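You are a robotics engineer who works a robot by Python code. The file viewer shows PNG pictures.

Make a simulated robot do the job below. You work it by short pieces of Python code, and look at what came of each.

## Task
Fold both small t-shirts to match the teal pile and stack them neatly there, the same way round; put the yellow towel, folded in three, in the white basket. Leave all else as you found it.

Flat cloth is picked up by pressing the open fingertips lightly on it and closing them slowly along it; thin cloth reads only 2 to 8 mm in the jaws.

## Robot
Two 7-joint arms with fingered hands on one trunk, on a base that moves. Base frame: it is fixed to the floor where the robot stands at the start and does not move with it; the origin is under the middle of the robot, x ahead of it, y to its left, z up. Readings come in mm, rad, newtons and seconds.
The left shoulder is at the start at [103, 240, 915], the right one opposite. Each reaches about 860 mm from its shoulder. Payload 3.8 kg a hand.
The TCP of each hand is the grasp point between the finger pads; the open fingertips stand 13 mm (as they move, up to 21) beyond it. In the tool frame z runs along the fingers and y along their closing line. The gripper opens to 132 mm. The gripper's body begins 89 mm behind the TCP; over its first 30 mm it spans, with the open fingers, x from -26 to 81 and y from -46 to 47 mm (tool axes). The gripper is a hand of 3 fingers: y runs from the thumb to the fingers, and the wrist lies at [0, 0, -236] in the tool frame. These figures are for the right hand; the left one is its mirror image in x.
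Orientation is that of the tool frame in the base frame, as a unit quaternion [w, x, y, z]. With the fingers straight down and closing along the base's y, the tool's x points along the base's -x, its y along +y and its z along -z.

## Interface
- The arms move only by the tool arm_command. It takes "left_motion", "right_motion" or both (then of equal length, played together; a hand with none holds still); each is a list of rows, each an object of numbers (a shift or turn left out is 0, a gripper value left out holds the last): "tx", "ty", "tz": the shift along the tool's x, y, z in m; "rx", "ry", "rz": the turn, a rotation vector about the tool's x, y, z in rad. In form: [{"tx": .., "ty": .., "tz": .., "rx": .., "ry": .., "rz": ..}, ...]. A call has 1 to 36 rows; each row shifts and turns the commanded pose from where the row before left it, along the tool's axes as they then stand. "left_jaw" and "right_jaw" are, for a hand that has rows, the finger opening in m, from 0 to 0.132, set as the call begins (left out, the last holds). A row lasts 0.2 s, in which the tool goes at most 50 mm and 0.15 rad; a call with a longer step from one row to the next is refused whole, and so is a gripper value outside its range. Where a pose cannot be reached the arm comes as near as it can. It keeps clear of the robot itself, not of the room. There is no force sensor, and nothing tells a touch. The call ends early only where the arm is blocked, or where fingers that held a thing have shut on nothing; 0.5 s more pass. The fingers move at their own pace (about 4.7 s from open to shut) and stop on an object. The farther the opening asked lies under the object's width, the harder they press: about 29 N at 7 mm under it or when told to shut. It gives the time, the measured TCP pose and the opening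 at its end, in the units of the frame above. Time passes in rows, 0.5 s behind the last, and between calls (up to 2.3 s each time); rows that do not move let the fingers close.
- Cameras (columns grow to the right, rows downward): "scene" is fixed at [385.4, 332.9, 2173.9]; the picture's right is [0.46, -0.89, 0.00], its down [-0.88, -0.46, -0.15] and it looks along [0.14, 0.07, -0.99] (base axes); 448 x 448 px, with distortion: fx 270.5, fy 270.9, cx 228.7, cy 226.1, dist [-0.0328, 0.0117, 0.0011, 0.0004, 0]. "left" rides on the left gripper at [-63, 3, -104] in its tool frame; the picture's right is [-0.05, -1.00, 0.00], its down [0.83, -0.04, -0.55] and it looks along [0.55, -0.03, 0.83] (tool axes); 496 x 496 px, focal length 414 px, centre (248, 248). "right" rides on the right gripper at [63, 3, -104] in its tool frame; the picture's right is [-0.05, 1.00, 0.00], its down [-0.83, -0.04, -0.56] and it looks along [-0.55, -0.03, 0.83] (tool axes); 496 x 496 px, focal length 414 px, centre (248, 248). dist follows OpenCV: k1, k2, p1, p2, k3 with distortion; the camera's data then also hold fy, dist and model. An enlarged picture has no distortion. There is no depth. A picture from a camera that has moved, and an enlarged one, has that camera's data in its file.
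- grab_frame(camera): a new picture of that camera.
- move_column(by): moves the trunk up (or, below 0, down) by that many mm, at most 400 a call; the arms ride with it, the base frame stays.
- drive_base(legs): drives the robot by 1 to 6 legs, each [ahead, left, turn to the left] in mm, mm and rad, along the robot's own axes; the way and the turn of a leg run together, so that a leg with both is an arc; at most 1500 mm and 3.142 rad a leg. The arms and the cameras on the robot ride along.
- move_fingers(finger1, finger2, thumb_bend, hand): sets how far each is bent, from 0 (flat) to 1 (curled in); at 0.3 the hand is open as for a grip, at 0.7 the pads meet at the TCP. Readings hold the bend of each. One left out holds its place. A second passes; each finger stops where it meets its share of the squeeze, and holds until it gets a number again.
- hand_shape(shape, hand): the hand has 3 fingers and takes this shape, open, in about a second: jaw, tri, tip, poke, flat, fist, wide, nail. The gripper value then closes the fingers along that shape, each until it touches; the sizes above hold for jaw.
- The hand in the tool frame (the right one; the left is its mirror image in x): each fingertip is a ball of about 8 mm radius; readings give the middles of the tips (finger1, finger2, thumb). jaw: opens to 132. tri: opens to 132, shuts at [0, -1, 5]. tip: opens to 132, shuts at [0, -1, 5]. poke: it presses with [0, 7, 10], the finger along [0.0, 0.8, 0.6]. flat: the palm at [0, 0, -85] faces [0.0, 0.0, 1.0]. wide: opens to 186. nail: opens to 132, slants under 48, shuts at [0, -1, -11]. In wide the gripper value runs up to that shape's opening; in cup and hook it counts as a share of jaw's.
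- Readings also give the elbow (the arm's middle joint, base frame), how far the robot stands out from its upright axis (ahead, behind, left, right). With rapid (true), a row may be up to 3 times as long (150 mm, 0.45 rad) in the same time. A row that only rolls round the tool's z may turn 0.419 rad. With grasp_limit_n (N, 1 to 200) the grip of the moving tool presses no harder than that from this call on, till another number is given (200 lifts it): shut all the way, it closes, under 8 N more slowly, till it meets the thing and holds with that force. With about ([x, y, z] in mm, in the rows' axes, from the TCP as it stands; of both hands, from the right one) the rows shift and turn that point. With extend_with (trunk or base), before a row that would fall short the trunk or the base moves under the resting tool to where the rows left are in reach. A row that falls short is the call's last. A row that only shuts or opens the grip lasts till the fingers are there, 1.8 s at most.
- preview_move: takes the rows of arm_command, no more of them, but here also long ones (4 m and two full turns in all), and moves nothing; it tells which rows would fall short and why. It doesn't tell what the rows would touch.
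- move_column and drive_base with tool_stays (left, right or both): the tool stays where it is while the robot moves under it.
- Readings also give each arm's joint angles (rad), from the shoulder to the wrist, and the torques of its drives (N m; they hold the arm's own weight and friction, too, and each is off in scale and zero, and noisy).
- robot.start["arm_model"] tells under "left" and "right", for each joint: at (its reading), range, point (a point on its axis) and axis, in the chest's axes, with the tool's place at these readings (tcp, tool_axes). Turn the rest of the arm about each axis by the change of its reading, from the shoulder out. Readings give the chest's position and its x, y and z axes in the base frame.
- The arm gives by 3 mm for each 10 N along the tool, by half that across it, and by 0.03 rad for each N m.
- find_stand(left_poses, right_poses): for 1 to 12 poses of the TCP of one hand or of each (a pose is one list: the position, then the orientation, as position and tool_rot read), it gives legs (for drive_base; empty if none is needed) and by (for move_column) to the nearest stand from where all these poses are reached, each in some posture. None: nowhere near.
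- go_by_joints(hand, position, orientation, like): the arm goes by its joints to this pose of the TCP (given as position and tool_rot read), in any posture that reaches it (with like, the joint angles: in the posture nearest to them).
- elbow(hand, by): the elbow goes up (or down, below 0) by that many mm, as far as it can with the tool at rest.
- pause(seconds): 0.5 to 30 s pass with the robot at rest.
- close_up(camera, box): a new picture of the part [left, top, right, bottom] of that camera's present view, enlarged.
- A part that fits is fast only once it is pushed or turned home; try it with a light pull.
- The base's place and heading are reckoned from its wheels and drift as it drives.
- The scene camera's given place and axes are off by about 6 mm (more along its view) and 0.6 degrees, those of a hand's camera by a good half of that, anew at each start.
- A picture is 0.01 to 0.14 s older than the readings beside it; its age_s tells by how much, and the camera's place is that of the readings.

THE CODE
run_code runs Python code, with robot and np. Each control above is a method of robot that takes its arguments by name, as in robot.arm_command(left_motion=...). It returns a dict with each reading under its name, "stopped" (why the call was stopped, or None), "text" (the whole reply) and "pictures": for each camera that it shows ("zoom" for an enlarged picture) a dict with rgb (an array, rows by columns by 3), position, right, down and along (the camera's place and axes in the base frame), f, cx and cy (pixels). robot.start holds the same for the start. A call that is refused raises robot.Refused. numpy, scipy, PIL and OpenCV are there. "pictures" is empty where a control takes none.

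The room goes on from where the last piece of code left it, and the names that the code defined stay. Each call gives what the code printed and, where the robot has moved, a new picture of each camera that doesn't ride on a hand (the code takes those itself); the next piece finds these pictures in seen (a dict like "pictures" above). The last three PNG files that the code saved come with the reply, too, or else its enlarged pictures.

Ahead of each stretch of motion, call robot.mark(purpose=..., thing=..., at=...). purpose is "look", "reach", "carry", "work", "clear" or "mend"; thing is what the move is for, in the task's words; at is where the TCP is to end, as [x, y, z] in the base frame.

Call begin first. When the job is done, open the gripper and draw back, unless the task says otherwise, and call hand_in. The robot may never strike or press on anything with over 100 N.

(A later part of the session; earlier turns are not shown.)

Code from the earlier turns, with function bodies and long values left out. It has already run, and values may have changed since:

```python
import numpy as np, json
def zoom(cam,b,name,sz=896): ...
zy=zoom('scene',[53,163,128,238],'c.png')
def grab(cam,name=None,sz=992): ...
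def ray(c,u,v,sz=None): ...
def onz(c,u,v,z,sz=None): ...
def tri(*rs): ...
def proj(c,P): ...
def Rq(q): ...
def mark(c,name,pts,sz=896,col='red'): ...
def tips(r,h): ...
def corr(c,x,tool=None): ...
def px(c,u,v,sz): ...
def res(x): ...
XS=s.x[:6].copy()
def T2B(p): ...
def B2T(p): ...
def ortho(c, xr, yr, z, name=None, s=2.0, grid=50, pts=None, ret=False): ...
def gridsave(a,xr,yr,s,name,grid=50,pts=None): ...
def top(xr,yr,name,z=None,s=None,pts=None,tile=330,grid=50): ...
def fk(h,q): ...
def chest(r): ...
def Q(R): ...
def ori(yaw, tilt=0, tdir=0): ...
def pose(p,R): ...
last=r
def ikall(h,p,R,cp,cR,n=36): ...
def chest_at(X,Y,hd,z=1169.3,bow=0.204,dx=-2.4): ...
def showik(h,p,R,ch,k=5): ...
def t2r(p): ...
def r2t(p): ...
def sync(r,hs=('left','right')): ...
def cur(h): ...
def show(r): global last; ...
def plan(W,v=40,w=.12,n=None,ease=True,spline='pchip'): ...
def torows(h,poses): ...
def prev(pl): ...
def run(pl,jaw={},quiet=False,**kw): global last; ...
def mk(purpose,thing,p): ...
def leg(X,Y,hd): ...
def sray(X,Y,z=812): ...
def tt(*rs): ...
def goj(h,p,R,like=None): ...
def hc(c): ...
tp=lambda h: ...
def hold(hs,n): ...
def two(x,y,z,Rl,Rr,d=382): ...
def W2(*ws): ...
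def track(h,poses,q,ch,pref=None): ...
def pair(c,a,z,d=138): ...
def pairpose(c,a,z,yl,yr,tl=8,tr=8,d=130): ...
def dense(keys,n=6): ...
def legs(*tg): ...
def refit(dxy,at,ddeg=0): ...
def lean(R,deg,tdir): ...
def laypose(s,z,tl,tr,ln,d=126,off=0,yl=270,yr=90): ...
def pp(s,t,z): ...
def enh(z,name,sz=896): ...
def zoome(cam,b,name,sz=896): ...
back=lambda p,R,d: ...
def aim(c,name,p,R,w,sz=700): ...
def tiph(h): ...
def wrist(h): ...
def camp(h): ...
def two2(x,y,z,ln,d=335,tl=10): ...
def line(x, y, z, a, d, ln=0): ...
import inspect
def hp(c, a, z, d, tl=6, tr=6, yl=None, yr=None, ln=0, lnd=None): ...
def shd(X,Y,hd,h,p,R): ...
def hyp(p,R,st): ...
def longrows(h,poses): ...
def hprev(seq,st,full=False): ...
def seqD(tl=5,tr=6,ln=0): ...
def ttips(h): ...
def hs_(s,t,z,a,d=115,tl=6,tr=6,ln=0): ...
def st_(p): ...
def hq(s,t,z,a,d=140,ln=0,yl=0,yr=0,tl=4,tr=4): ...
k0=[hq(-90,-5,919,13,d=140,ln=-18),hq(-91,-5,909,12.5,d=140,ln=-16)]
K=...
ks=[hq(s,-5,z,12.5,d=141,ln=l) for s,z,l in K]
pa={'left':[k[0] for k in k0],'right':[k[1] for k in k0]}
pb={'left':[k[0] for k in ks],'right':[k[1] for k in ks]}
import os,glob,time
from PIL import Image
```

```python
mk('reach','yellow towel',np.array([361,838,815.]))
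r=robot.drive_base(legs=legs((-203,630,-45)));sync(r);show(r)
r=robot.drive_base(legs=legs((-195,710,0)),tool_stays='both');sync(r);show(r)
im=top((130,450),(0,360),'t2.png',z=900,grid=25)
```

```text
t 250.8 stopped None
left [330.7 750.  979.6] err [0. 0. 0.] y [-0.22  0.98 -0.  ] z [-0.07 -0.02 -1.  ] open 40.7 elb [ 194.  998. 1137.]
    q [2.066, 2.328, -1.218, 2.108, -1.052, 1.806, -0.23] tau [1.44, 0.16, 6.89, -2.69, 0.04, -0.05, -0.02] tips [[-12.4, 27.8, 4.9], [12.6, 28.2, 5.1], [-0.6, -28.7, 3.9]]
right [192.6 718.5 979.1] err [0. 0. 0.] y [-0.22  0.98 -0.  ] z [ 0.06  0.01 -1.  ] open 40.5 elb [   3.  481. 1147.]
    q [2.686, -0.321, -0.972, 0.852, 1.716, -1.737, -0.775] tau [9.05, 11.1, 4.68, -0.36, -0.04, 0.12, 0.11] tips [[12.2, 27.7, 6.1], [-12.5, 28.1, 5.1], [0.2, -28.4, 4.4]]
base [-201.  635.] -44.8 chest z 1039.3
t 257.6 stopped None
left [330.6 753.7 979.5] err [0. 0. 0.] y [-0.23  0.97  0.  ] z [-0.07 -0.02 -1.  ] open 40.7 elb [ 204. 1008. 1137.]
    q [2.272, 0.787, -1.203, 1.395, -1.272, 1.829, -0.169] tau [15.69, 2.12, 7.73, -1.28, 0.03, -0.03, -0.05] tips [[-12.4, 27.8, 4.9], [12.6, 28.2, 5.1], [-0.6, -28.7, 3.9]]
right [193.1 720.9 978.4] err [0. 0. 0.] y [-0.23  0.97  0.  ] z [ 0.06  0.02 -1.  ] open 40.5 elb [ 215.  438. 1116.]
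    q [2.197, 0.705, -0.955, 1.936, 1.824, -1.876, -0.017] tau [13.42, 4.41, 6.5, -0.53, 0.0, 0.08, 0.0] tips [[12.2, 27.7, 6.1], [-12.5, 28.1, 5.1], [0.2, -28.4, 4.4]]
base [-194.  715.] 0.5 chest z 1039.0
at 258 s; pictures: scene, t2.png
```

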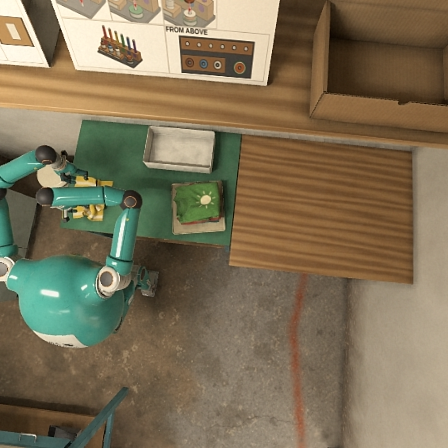

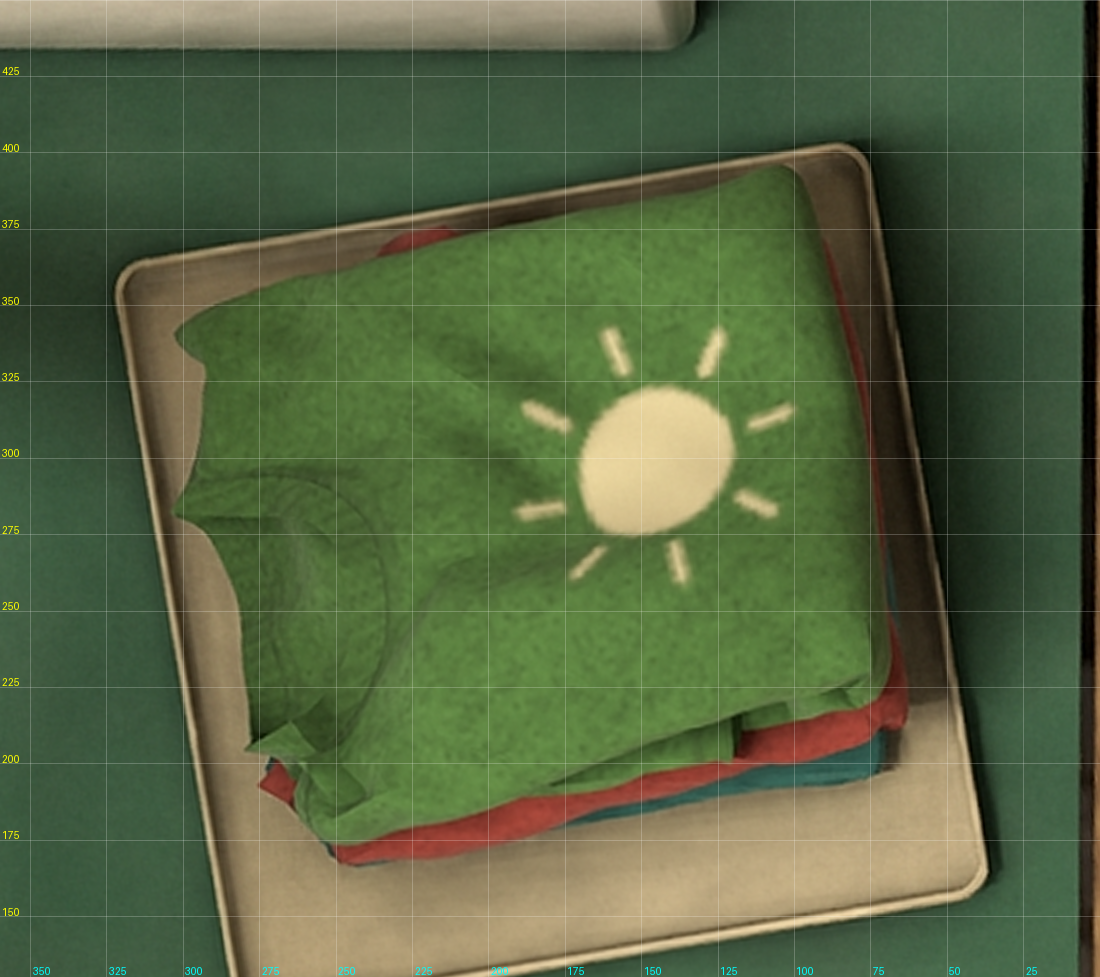

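```python
cL=grab('left','aL.png',992); cR=grab('right','aR.png',992)
ortho(corr(zy,XS),(100,450),(600,920),805,'y1.png',s=3.0,grid=25)
```

```text
at 258 s; pictures: aL.png, aR.png, y1.png
```

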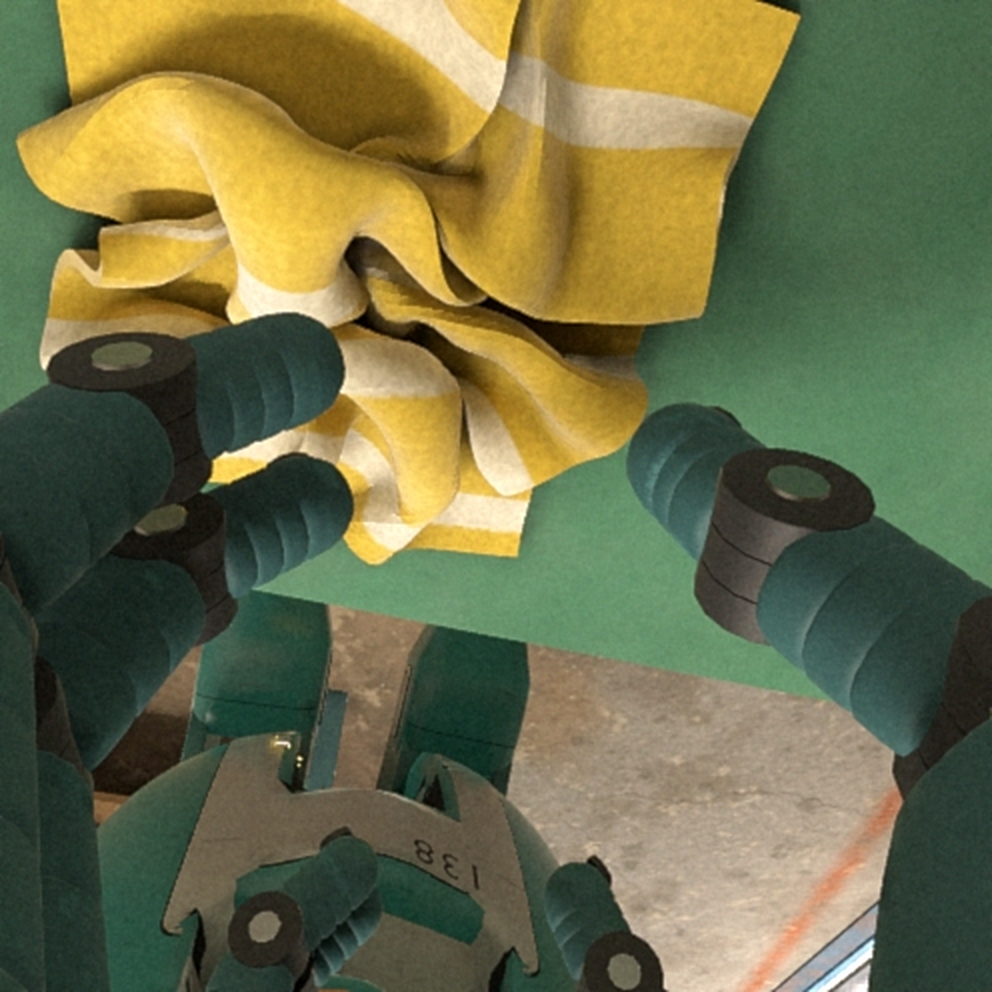

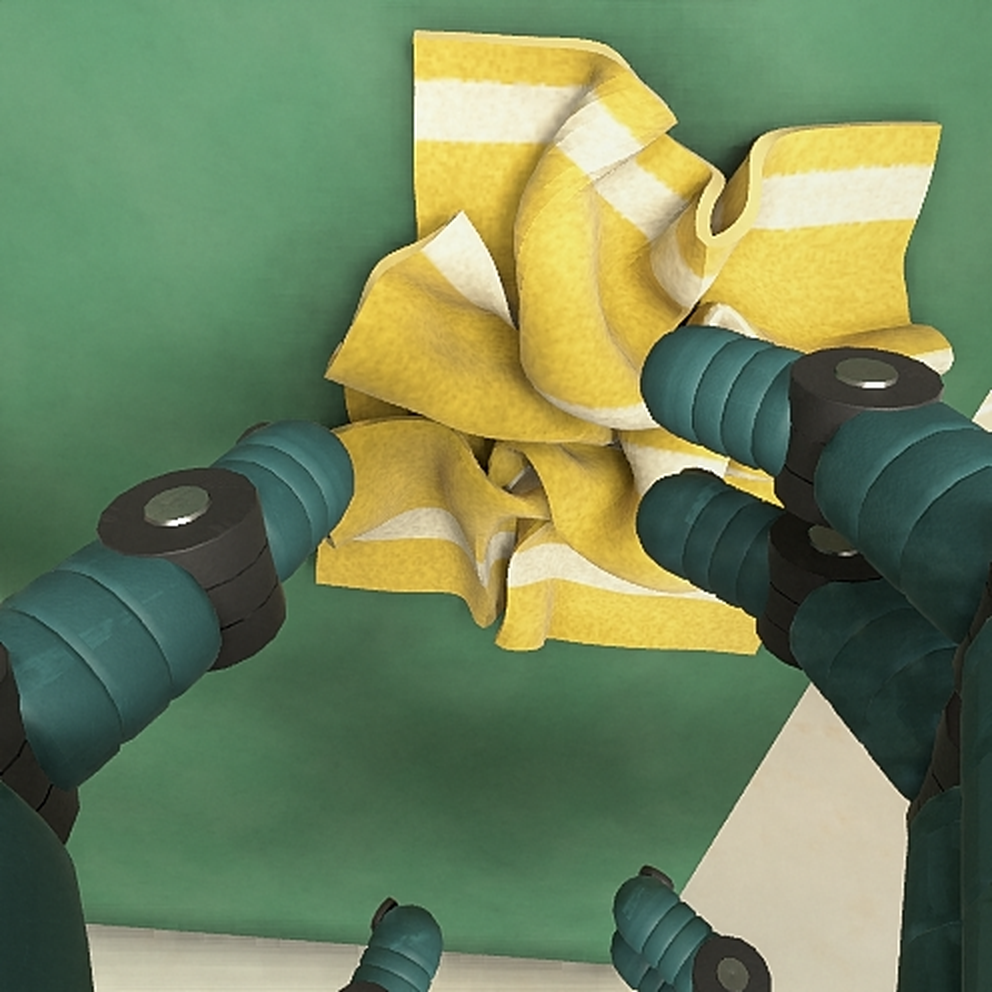

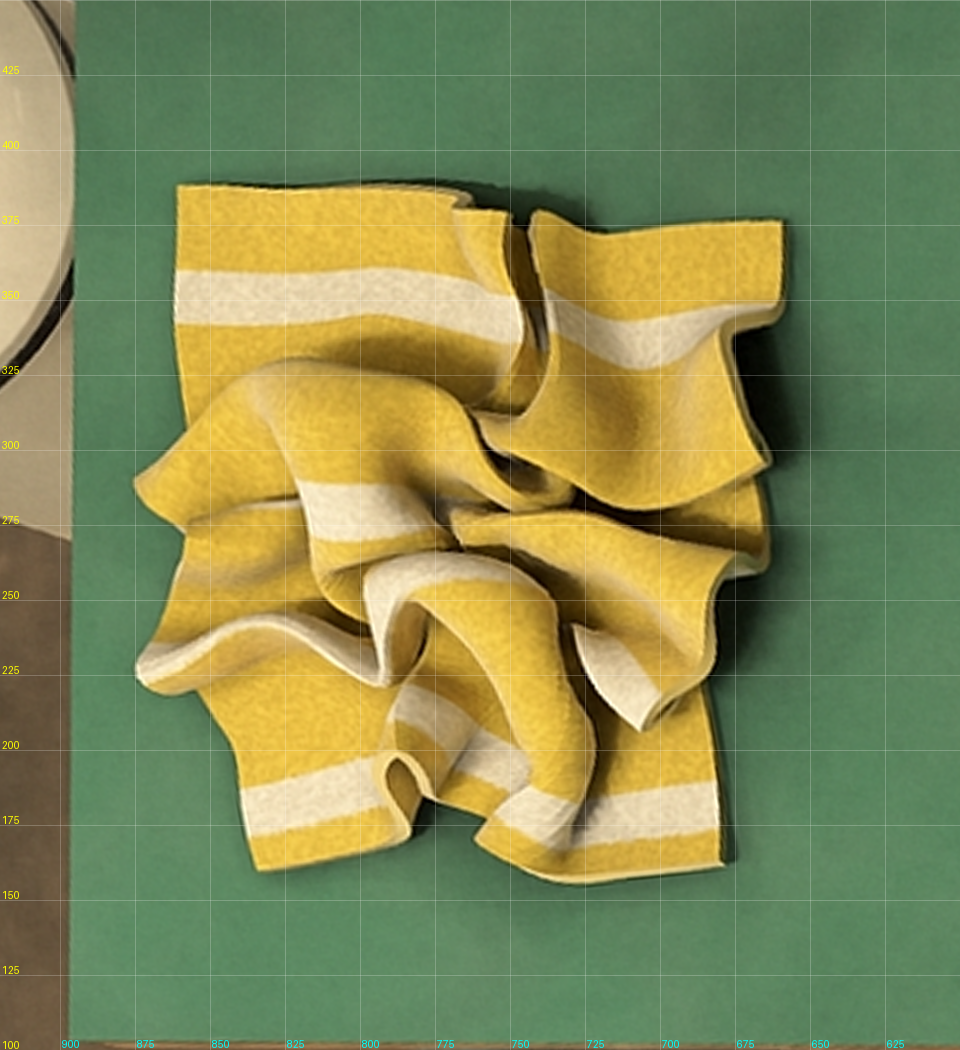

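```python
hL,hR=hc(cL),hc(cR)
print('far right',tt(ray(hL,799,13,992),ray(hR,317,583,992)))
print('near right',tt(ray(hL,518,556,992),ray(hR,414,32,992)))
for nm,c,u,v in [('FR L',hL,799,13),('FR R',hR,317,583),('NR L',hL,518,556),('NR R',hR,414,34),('FL R',hR,756,654),('NL R',hR,941,125)]:
    print(nm,B2T(onz(c,u,v,805,992)).round(1))
print('ridge at right edge',tt(ray(hL,704,317,992),ray(hR,335,428,992)))
print('front edge',B2T(onz(hL,260,592,801,992)).round(1),B2T(onz(hL,820,698,801,992)).round(1))
print('left edge',B2T(onz(hR,810,686,801,992)).round(1),B2T(onz(hR,686,888,801,992)).round(1),B2T(onz(hR,978,418,801,992)).round(1))
```

```text
far right (array([388.6, 679.1, 807.5]), [2.4, 2.4])
near right (array([166.3, 695.3, 805.8]), [1.6, 1.6])
FR L [388.1 680.8 805. ]
FR R [392.3 676.5 805. ]
NR L [165.4 696.7 805. ]
NR R [167.3 693.7 805. ]
FL R [403.6 889.5 805. ]
NL R [163.2 857.2 805. ]
ridge at right edge (array([299. , 677. , 820.4]), [4.2, 4.2])
front edge [106.1 804.4 801. ] [112.  515.7 801. ]
left edge [426.1 928.6 801. ] [634.8 930.7 801. ] [261.7 928.2 801. ]
at 258 s; pictures: none, as the robot has not moved
```

```python
refit((9,21),(280,760),0); sync(last); print(cur('left')[0],cur('right')[0])
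pL=np.array([365,840,815.]);pR=np.array([358,681,815.])
Rl=ori(180);Rr=ori(180)
mid=((np.array([345,800,945.]),lean(ori(140),4,230)),(np.array([262,672,945.]),lean(ori(140),4,50)))
pl=plan(W2(mid,((pL+[-2,0,68],Rl),(pR+[-2,0,68],Rr))),v=40,w=0.15)
if prev(pl):
    r=run(pl,jaw={'left':30,'right':24})
    cL=hc(grab('left')); cR=hc(grab('right'))
    aim(cL,'aL.png',pL,Rl,30,sz=900);aim(cR,'aR.png',pR,Rr,24,sz=900)
    print(ttips('left').round(1),ttips('right').round(1))
    im=top((200,480),(600,920),'t2.png',z=878,grid=25)
```

```text
[321.63288241 732.74244605 979.5       ] [184.13036862 699.8517376  978.4       ]
11 rows: every row is in reach
t 260.4 stopped None
left [362.3 840.5 882.8] err [-0.7  0.5 -0.2] y [-1. -0.  0.] z [-0. -0. -1.] open 30.1 elb [ 171. 1071. 1114.]
    q [2.161, 1.044, -1.421, 1.546, -1.358, 1.566, 0.972] tau [15.31, 2.11, 8.22, -1.54, 0.01, -0.03, -0.09] tips [[-12.0, 23.4, 4.9], [11.4, 22.2, 4.6], [-0.1, -24.0, 4.8]]
right [355.8 681.3 883.1] err [-0.2  0.3  0.1] y [-1.  0. -0.] z [ 0. -0. -1.] open 25.8 elb [ 213.  423. 1072.]
    q [2.087, 0.661, -1.173, 1.361, 1.604, -1.728, -1.969] tau [16.79, 5.37, 6.3, 0.78, -0.01, 0.11, 0.1] tips [[11.9, 19.1, 5.6], [-12.4, 20.3, 4.9], [0.3, -20.7, 3.7]]
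base [-203.  694.] 0.5 chest z 1039.3
[[338.9 852.5 877.9]
 [340.1 829.1 878.2]
 [386.3 840.7 878. ]] [[336.7 669.4 877.5]
 [335.5 693.7 878.1]
 [376.5 681.  879.5]]
at 260 s; pictures: scene, aL.png, aR.png, t2.png
```

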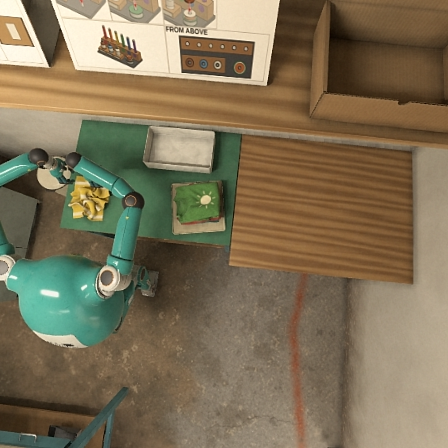

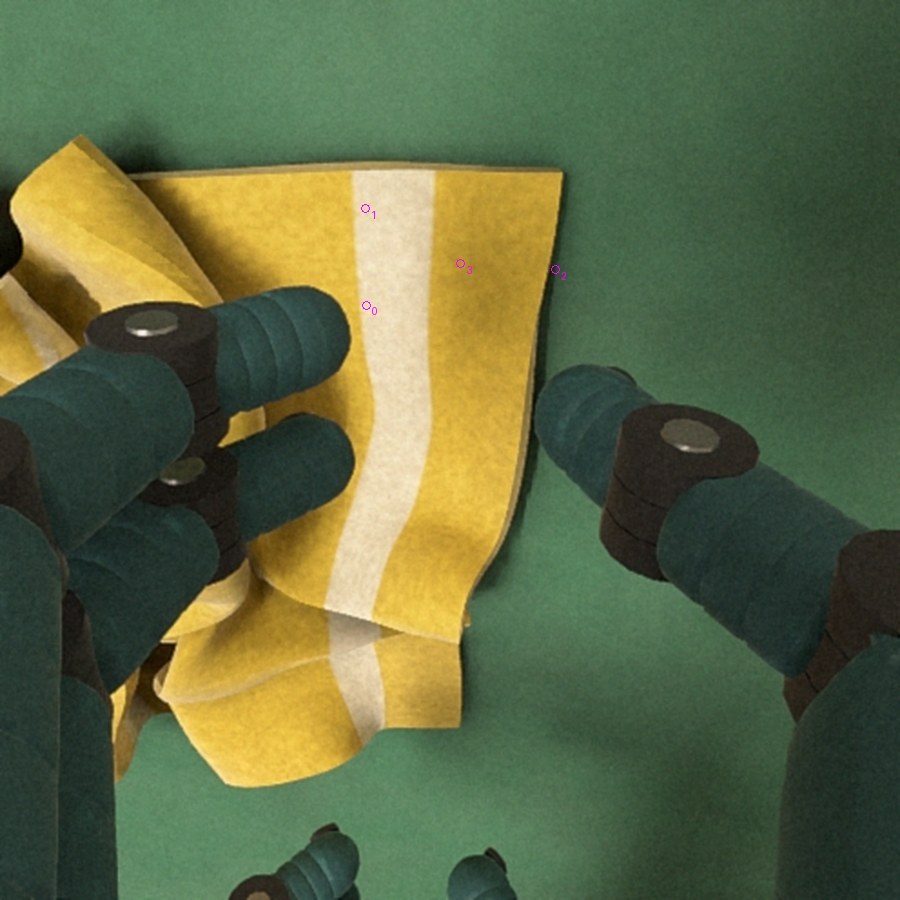

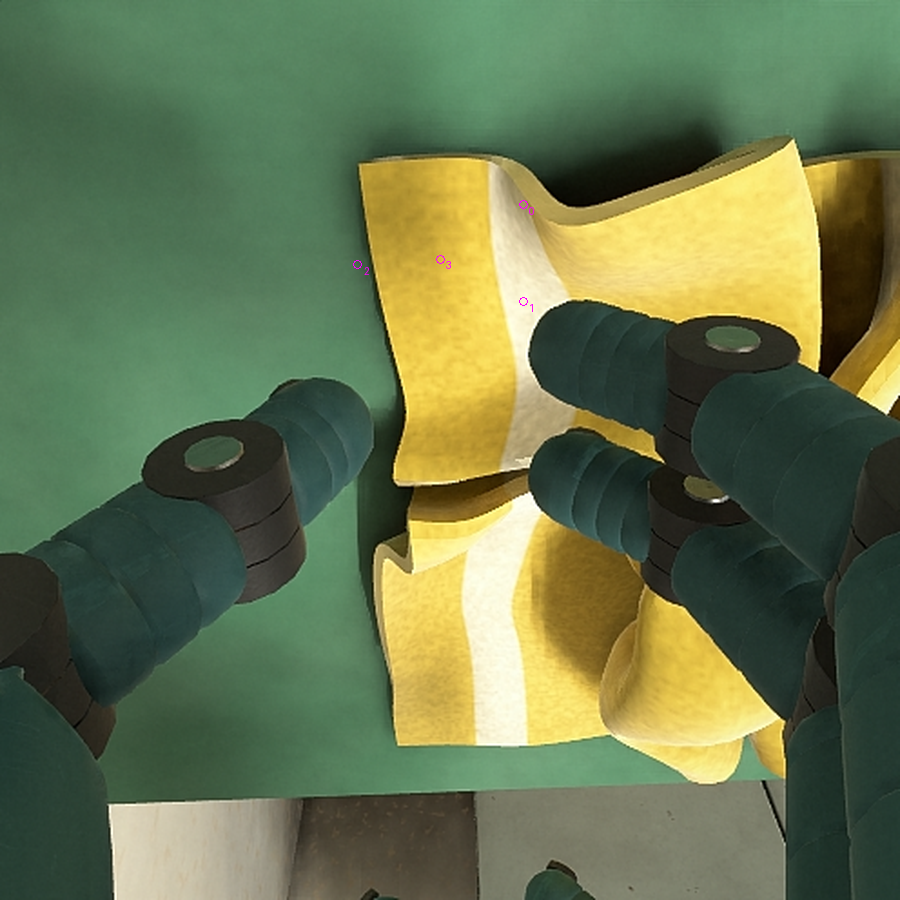

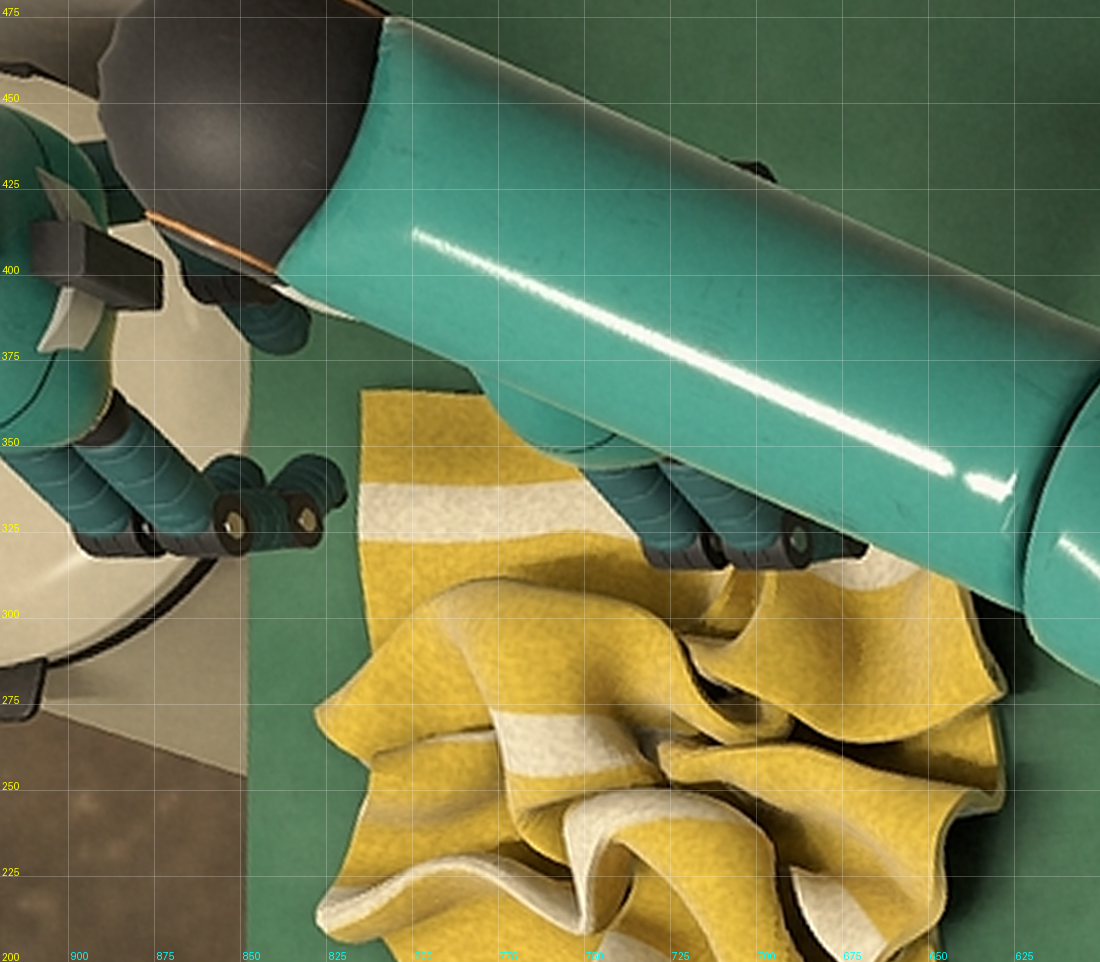

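```python
pL=np.array([360,839,815.]);pR=np.array([353.5,682,816.])
pl=plan(W2(((pL+[0,0,20],Rl),(pR+[2,0,20],Rr)),((pL,Rl),(pR,Rr))),v=22)
if prev(pl):
    r=run(pl)
    cL=grab('left','aL.png',800); cR=grab('right','aR.png',800)
```

```text
6 rows: every row is in reach
t 262.1 stopped None
left [359.4 839.3 817.5] err [-0.6  0.3  2.5] y [-1.  0. -0.] z [ 0. -0. -1.] open 30.4 elb [ 176. 1072. 1087.]
    q [2.077, 1.026, -1.48, 1.585, -1.424, 1.442, 0.995] tau [13.66, 1.64, 6.74, -0.85, 0.03, -0.18, -0.03] tips [[-12.0, 23.4, 4.9], [11.4, 22.2, 4.6], [-0.1, -24.0, 4.8]]
right [352.9 682.4 819.5] err [-0.6  0.4  3.5] y [-1.  0. -0.] z [ 0. -0. -1.] open 25.1 elb [ 214.  417. 1040.]
    q [2.0, 0.654, -1.23, 1.401, 1.545, -1.623, -1.951] tau [14.3, 3.12, 5.12, 0.57, 0.11, 0.3, 0.05] tips [[12.4, 19.2, 4.3], [-11.3, 19.4, 4.6], [0.3, -20.7, 3.7]]
base [-203.  694.] 0.5 chest z 1038.5
at 262 s; pictures: scene, aL.png, aR.png
```

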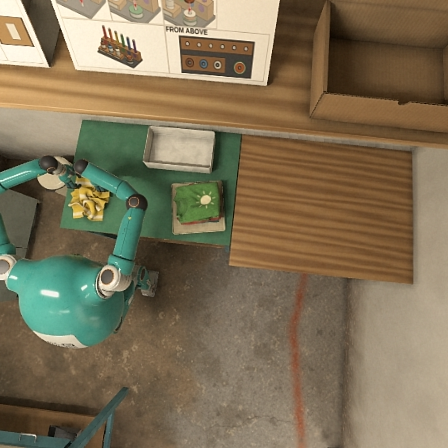

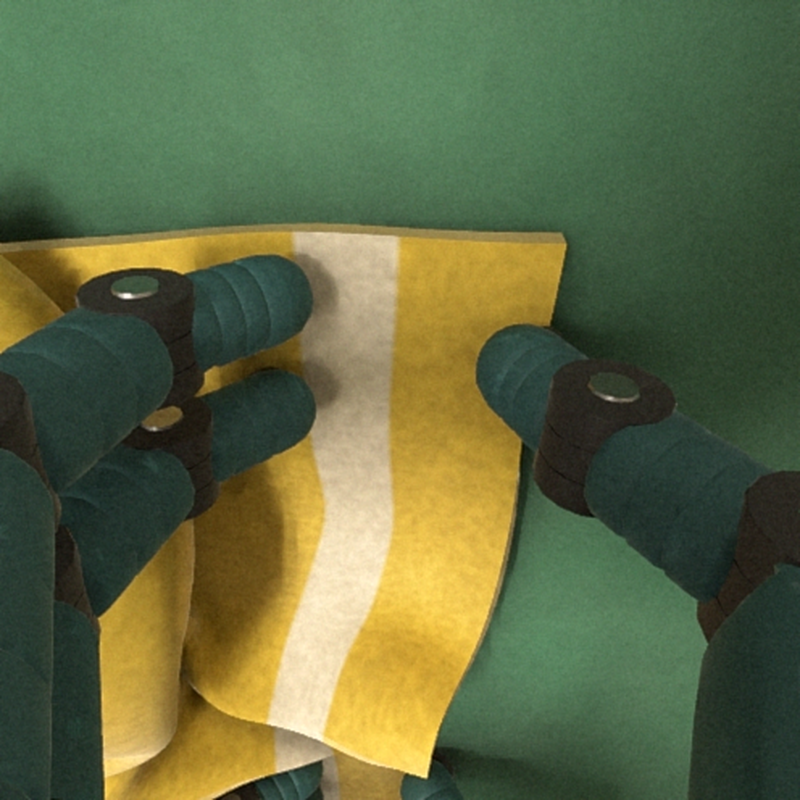

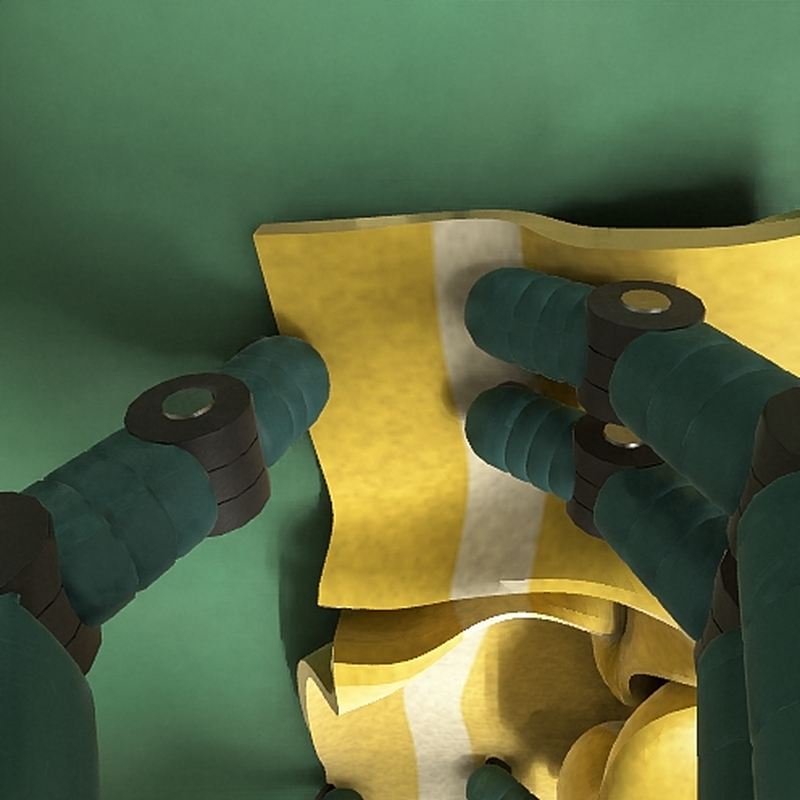

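```python
r=run(hold(['left','right'],1),jaw={'left':0,'right':0})
cL=grab('left','aL.png',800); cR=grab('right','aR.png',800)
```

```text
t 264.3 stopped None
left [358.4 838.6 816.9] err [-1.6 -0.4  1.9] y [-1.  0.  0.] z [-0. -0. -1.] open 5.3 elb [ 176. 1072. 1087.]
    q [2.077, 1.026, -1.48, 1.587, -1.424, 1.442, 0.997] tau [14.26, 2.66, 7.41, -1.42, -0.44, -0.33, -0.02] tips [[-11.8, 15.7, 3.8], [12.5, 14.6, 3.7], [-0.1, 0.2, 1.8]]
right [351.6 682.6 818.5] err [-1.9  0.6  2.5] y [-1.  0. -0.] z [ 0. -0. -1.] open 14.1 elb [ 214.  417. 1039.]
    q [1.998, 0.654, -1.232, 1.403, 1.546, -1.623, -1.951] tau [15.21, 4.72, 5.9, 0.2, -0.55, 0.44, 0.01] tips [[12.1, 10.5, 2.8], [-11.7, 11.1, 3.0], [-0.4, -6.9, 0.1]]
base [-203.  694.] 0.5 chest z 1038.4
at 264 s; pictures: scene, aL.png, aR.png
```

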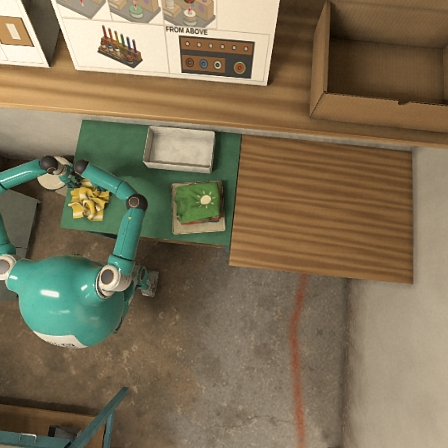

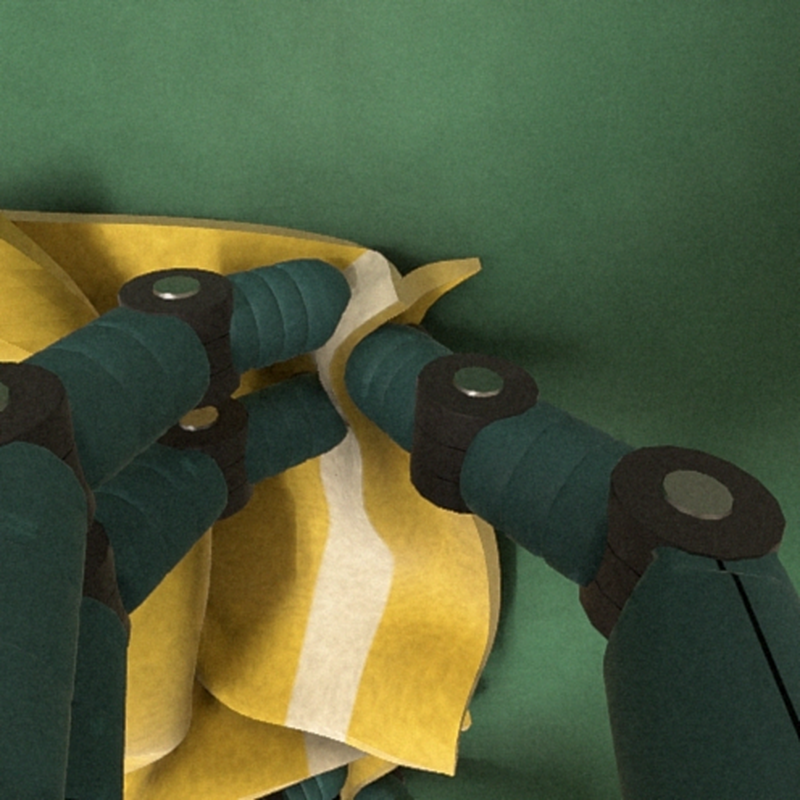

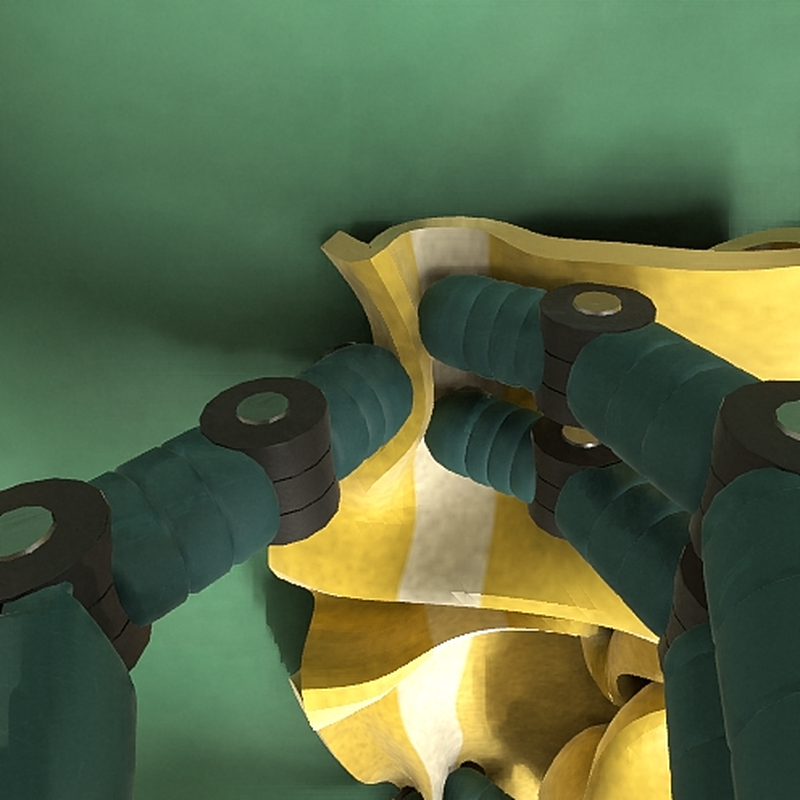

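```python
def tw(x,y,z,d,ln=0,a=0,dx=0,yl=0,yr=0):
    u=np.array([-np.sin(np.radians(a)),np.cos(np.radians(a)),0]);c=np.array([x,y,z],float)
    return ((c+u*d/2+[dx,0,0],lean(ori(180+a+yl),ln,a)),(c-u*d/2,lean(ori(180+a+yr),ln,a)))
keys=[tw(352,756,860,165,2,dx=6),tw(335,732,980,195,18,dx=7),tw(305,710,1110,212,38,dx=7)]
for zz,l in [(1230,55),(1290,65)]:
    print(prev(plan(W2(*(keys+[tw(255,700,zz,240,l,dx=7)])),v=35)))
pl=plan(W2(*keys),v=30)
if prev(pl):
    mk('work','yellow towel: lift and spread it',keys[-1][0][0])
    r=run(pl)
    cL=grab('left','aL.png',800); cR=grab('right','aR.png',800)
    z1=zoom('scene',[0,120,160,280],'zs.png')
```

```text
15 rows: every row is in reach
True
17 rows: every row is in reach
True
13 rows: every row is in reach
t 267.4 stopped None
left [ 311.2  815.9 1110.8] err [-0.8 -0.1  0.8] y [-0.79  0.   -0.62] z [ 0.62 -0.   -0.79] open 4.8 elb [ 106. 1099. 1217.]
    q [2.571, 1.227, -1.26, 2.009, -1.562, 1.653, 1.342] tau [10.68, 0.34, 6.76, -3.76, -0.51, -0.14, -0.04] tips [[-11.6, 13.9, 3.0], [11.5, 14.6, 3.7], [-0.1, 0.2, 1.8]]
right [ 303.5  603.8 1110.5] err [-1.5 -0.2  0.5] y [-0.79  0.   -0.62] z [ 0.62  0.   -0.79] open 9.9 elb [ 140.  319. 1206.]
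    q [2.489, 1.093, -1.117, 1.986, 1.531, -1.777, -1.71] tau [11.57, 1.48, 6.18, -2.59, -0.57, 0.04, 0.05] tips [[12.1, 9.9, 3.8], [-11.4, 11.0, 4.9], [0.1, -8.0, 0.3]]
base [-203.  694.] 0.5 chest z 1039.3
at 268 s; pictures: scene, aL.png, aR.png, zs.png
```

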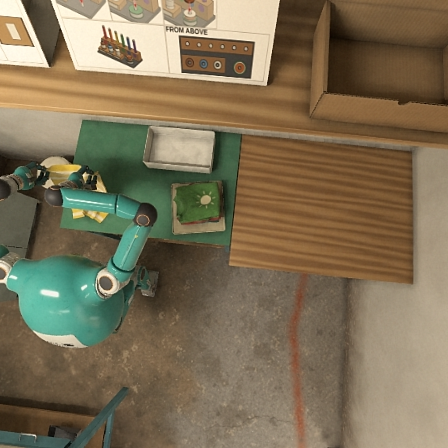

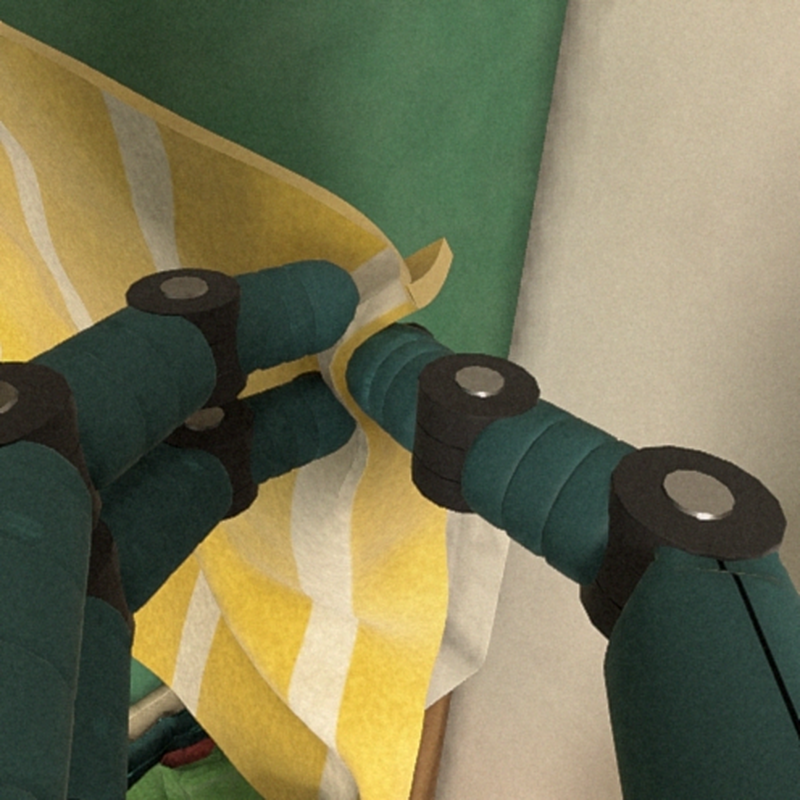

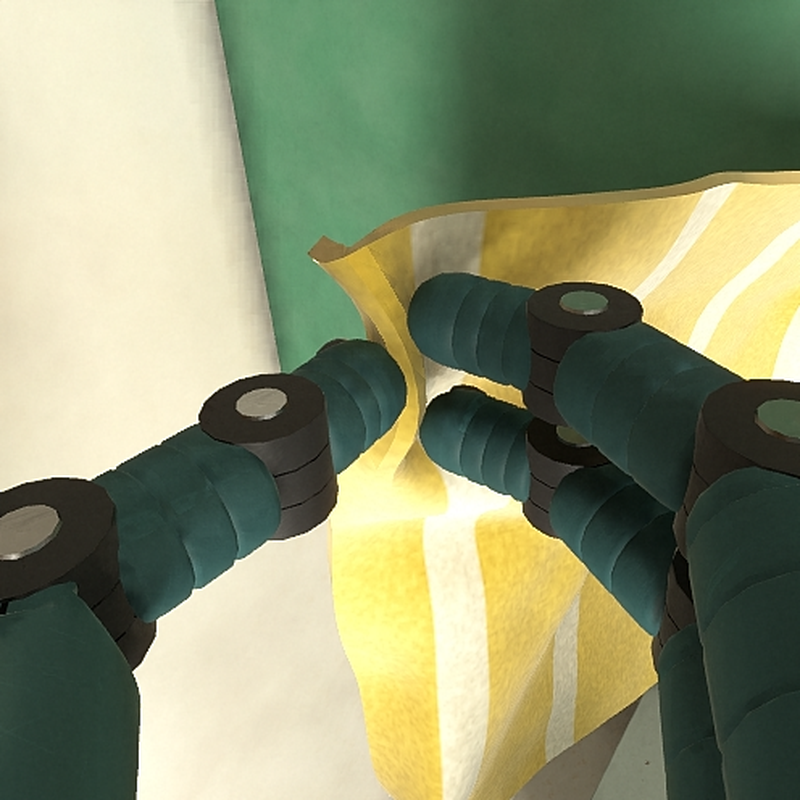

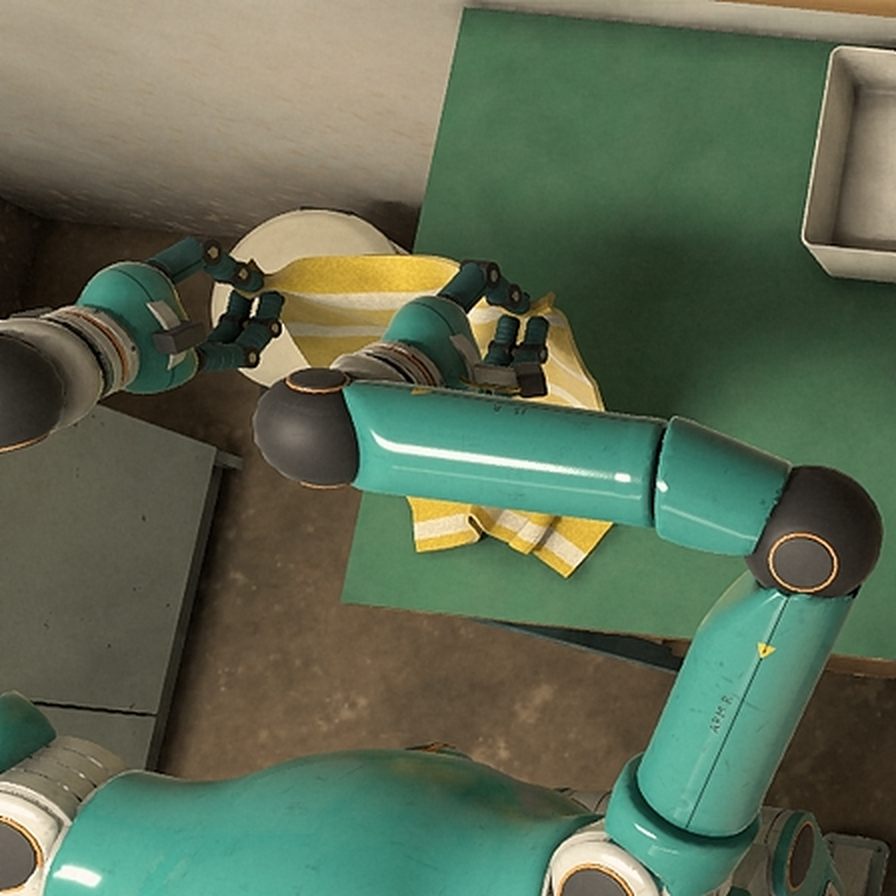

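```python
z1=zoom('scene',[35,150,115,200],'zs.png',sz=1200)
print(z1['rgb'].shape)
cL=grab('left'); cR=grab('right')
```

```text
(448, 448, 3)
at 269 s; pictures: zs.png
```

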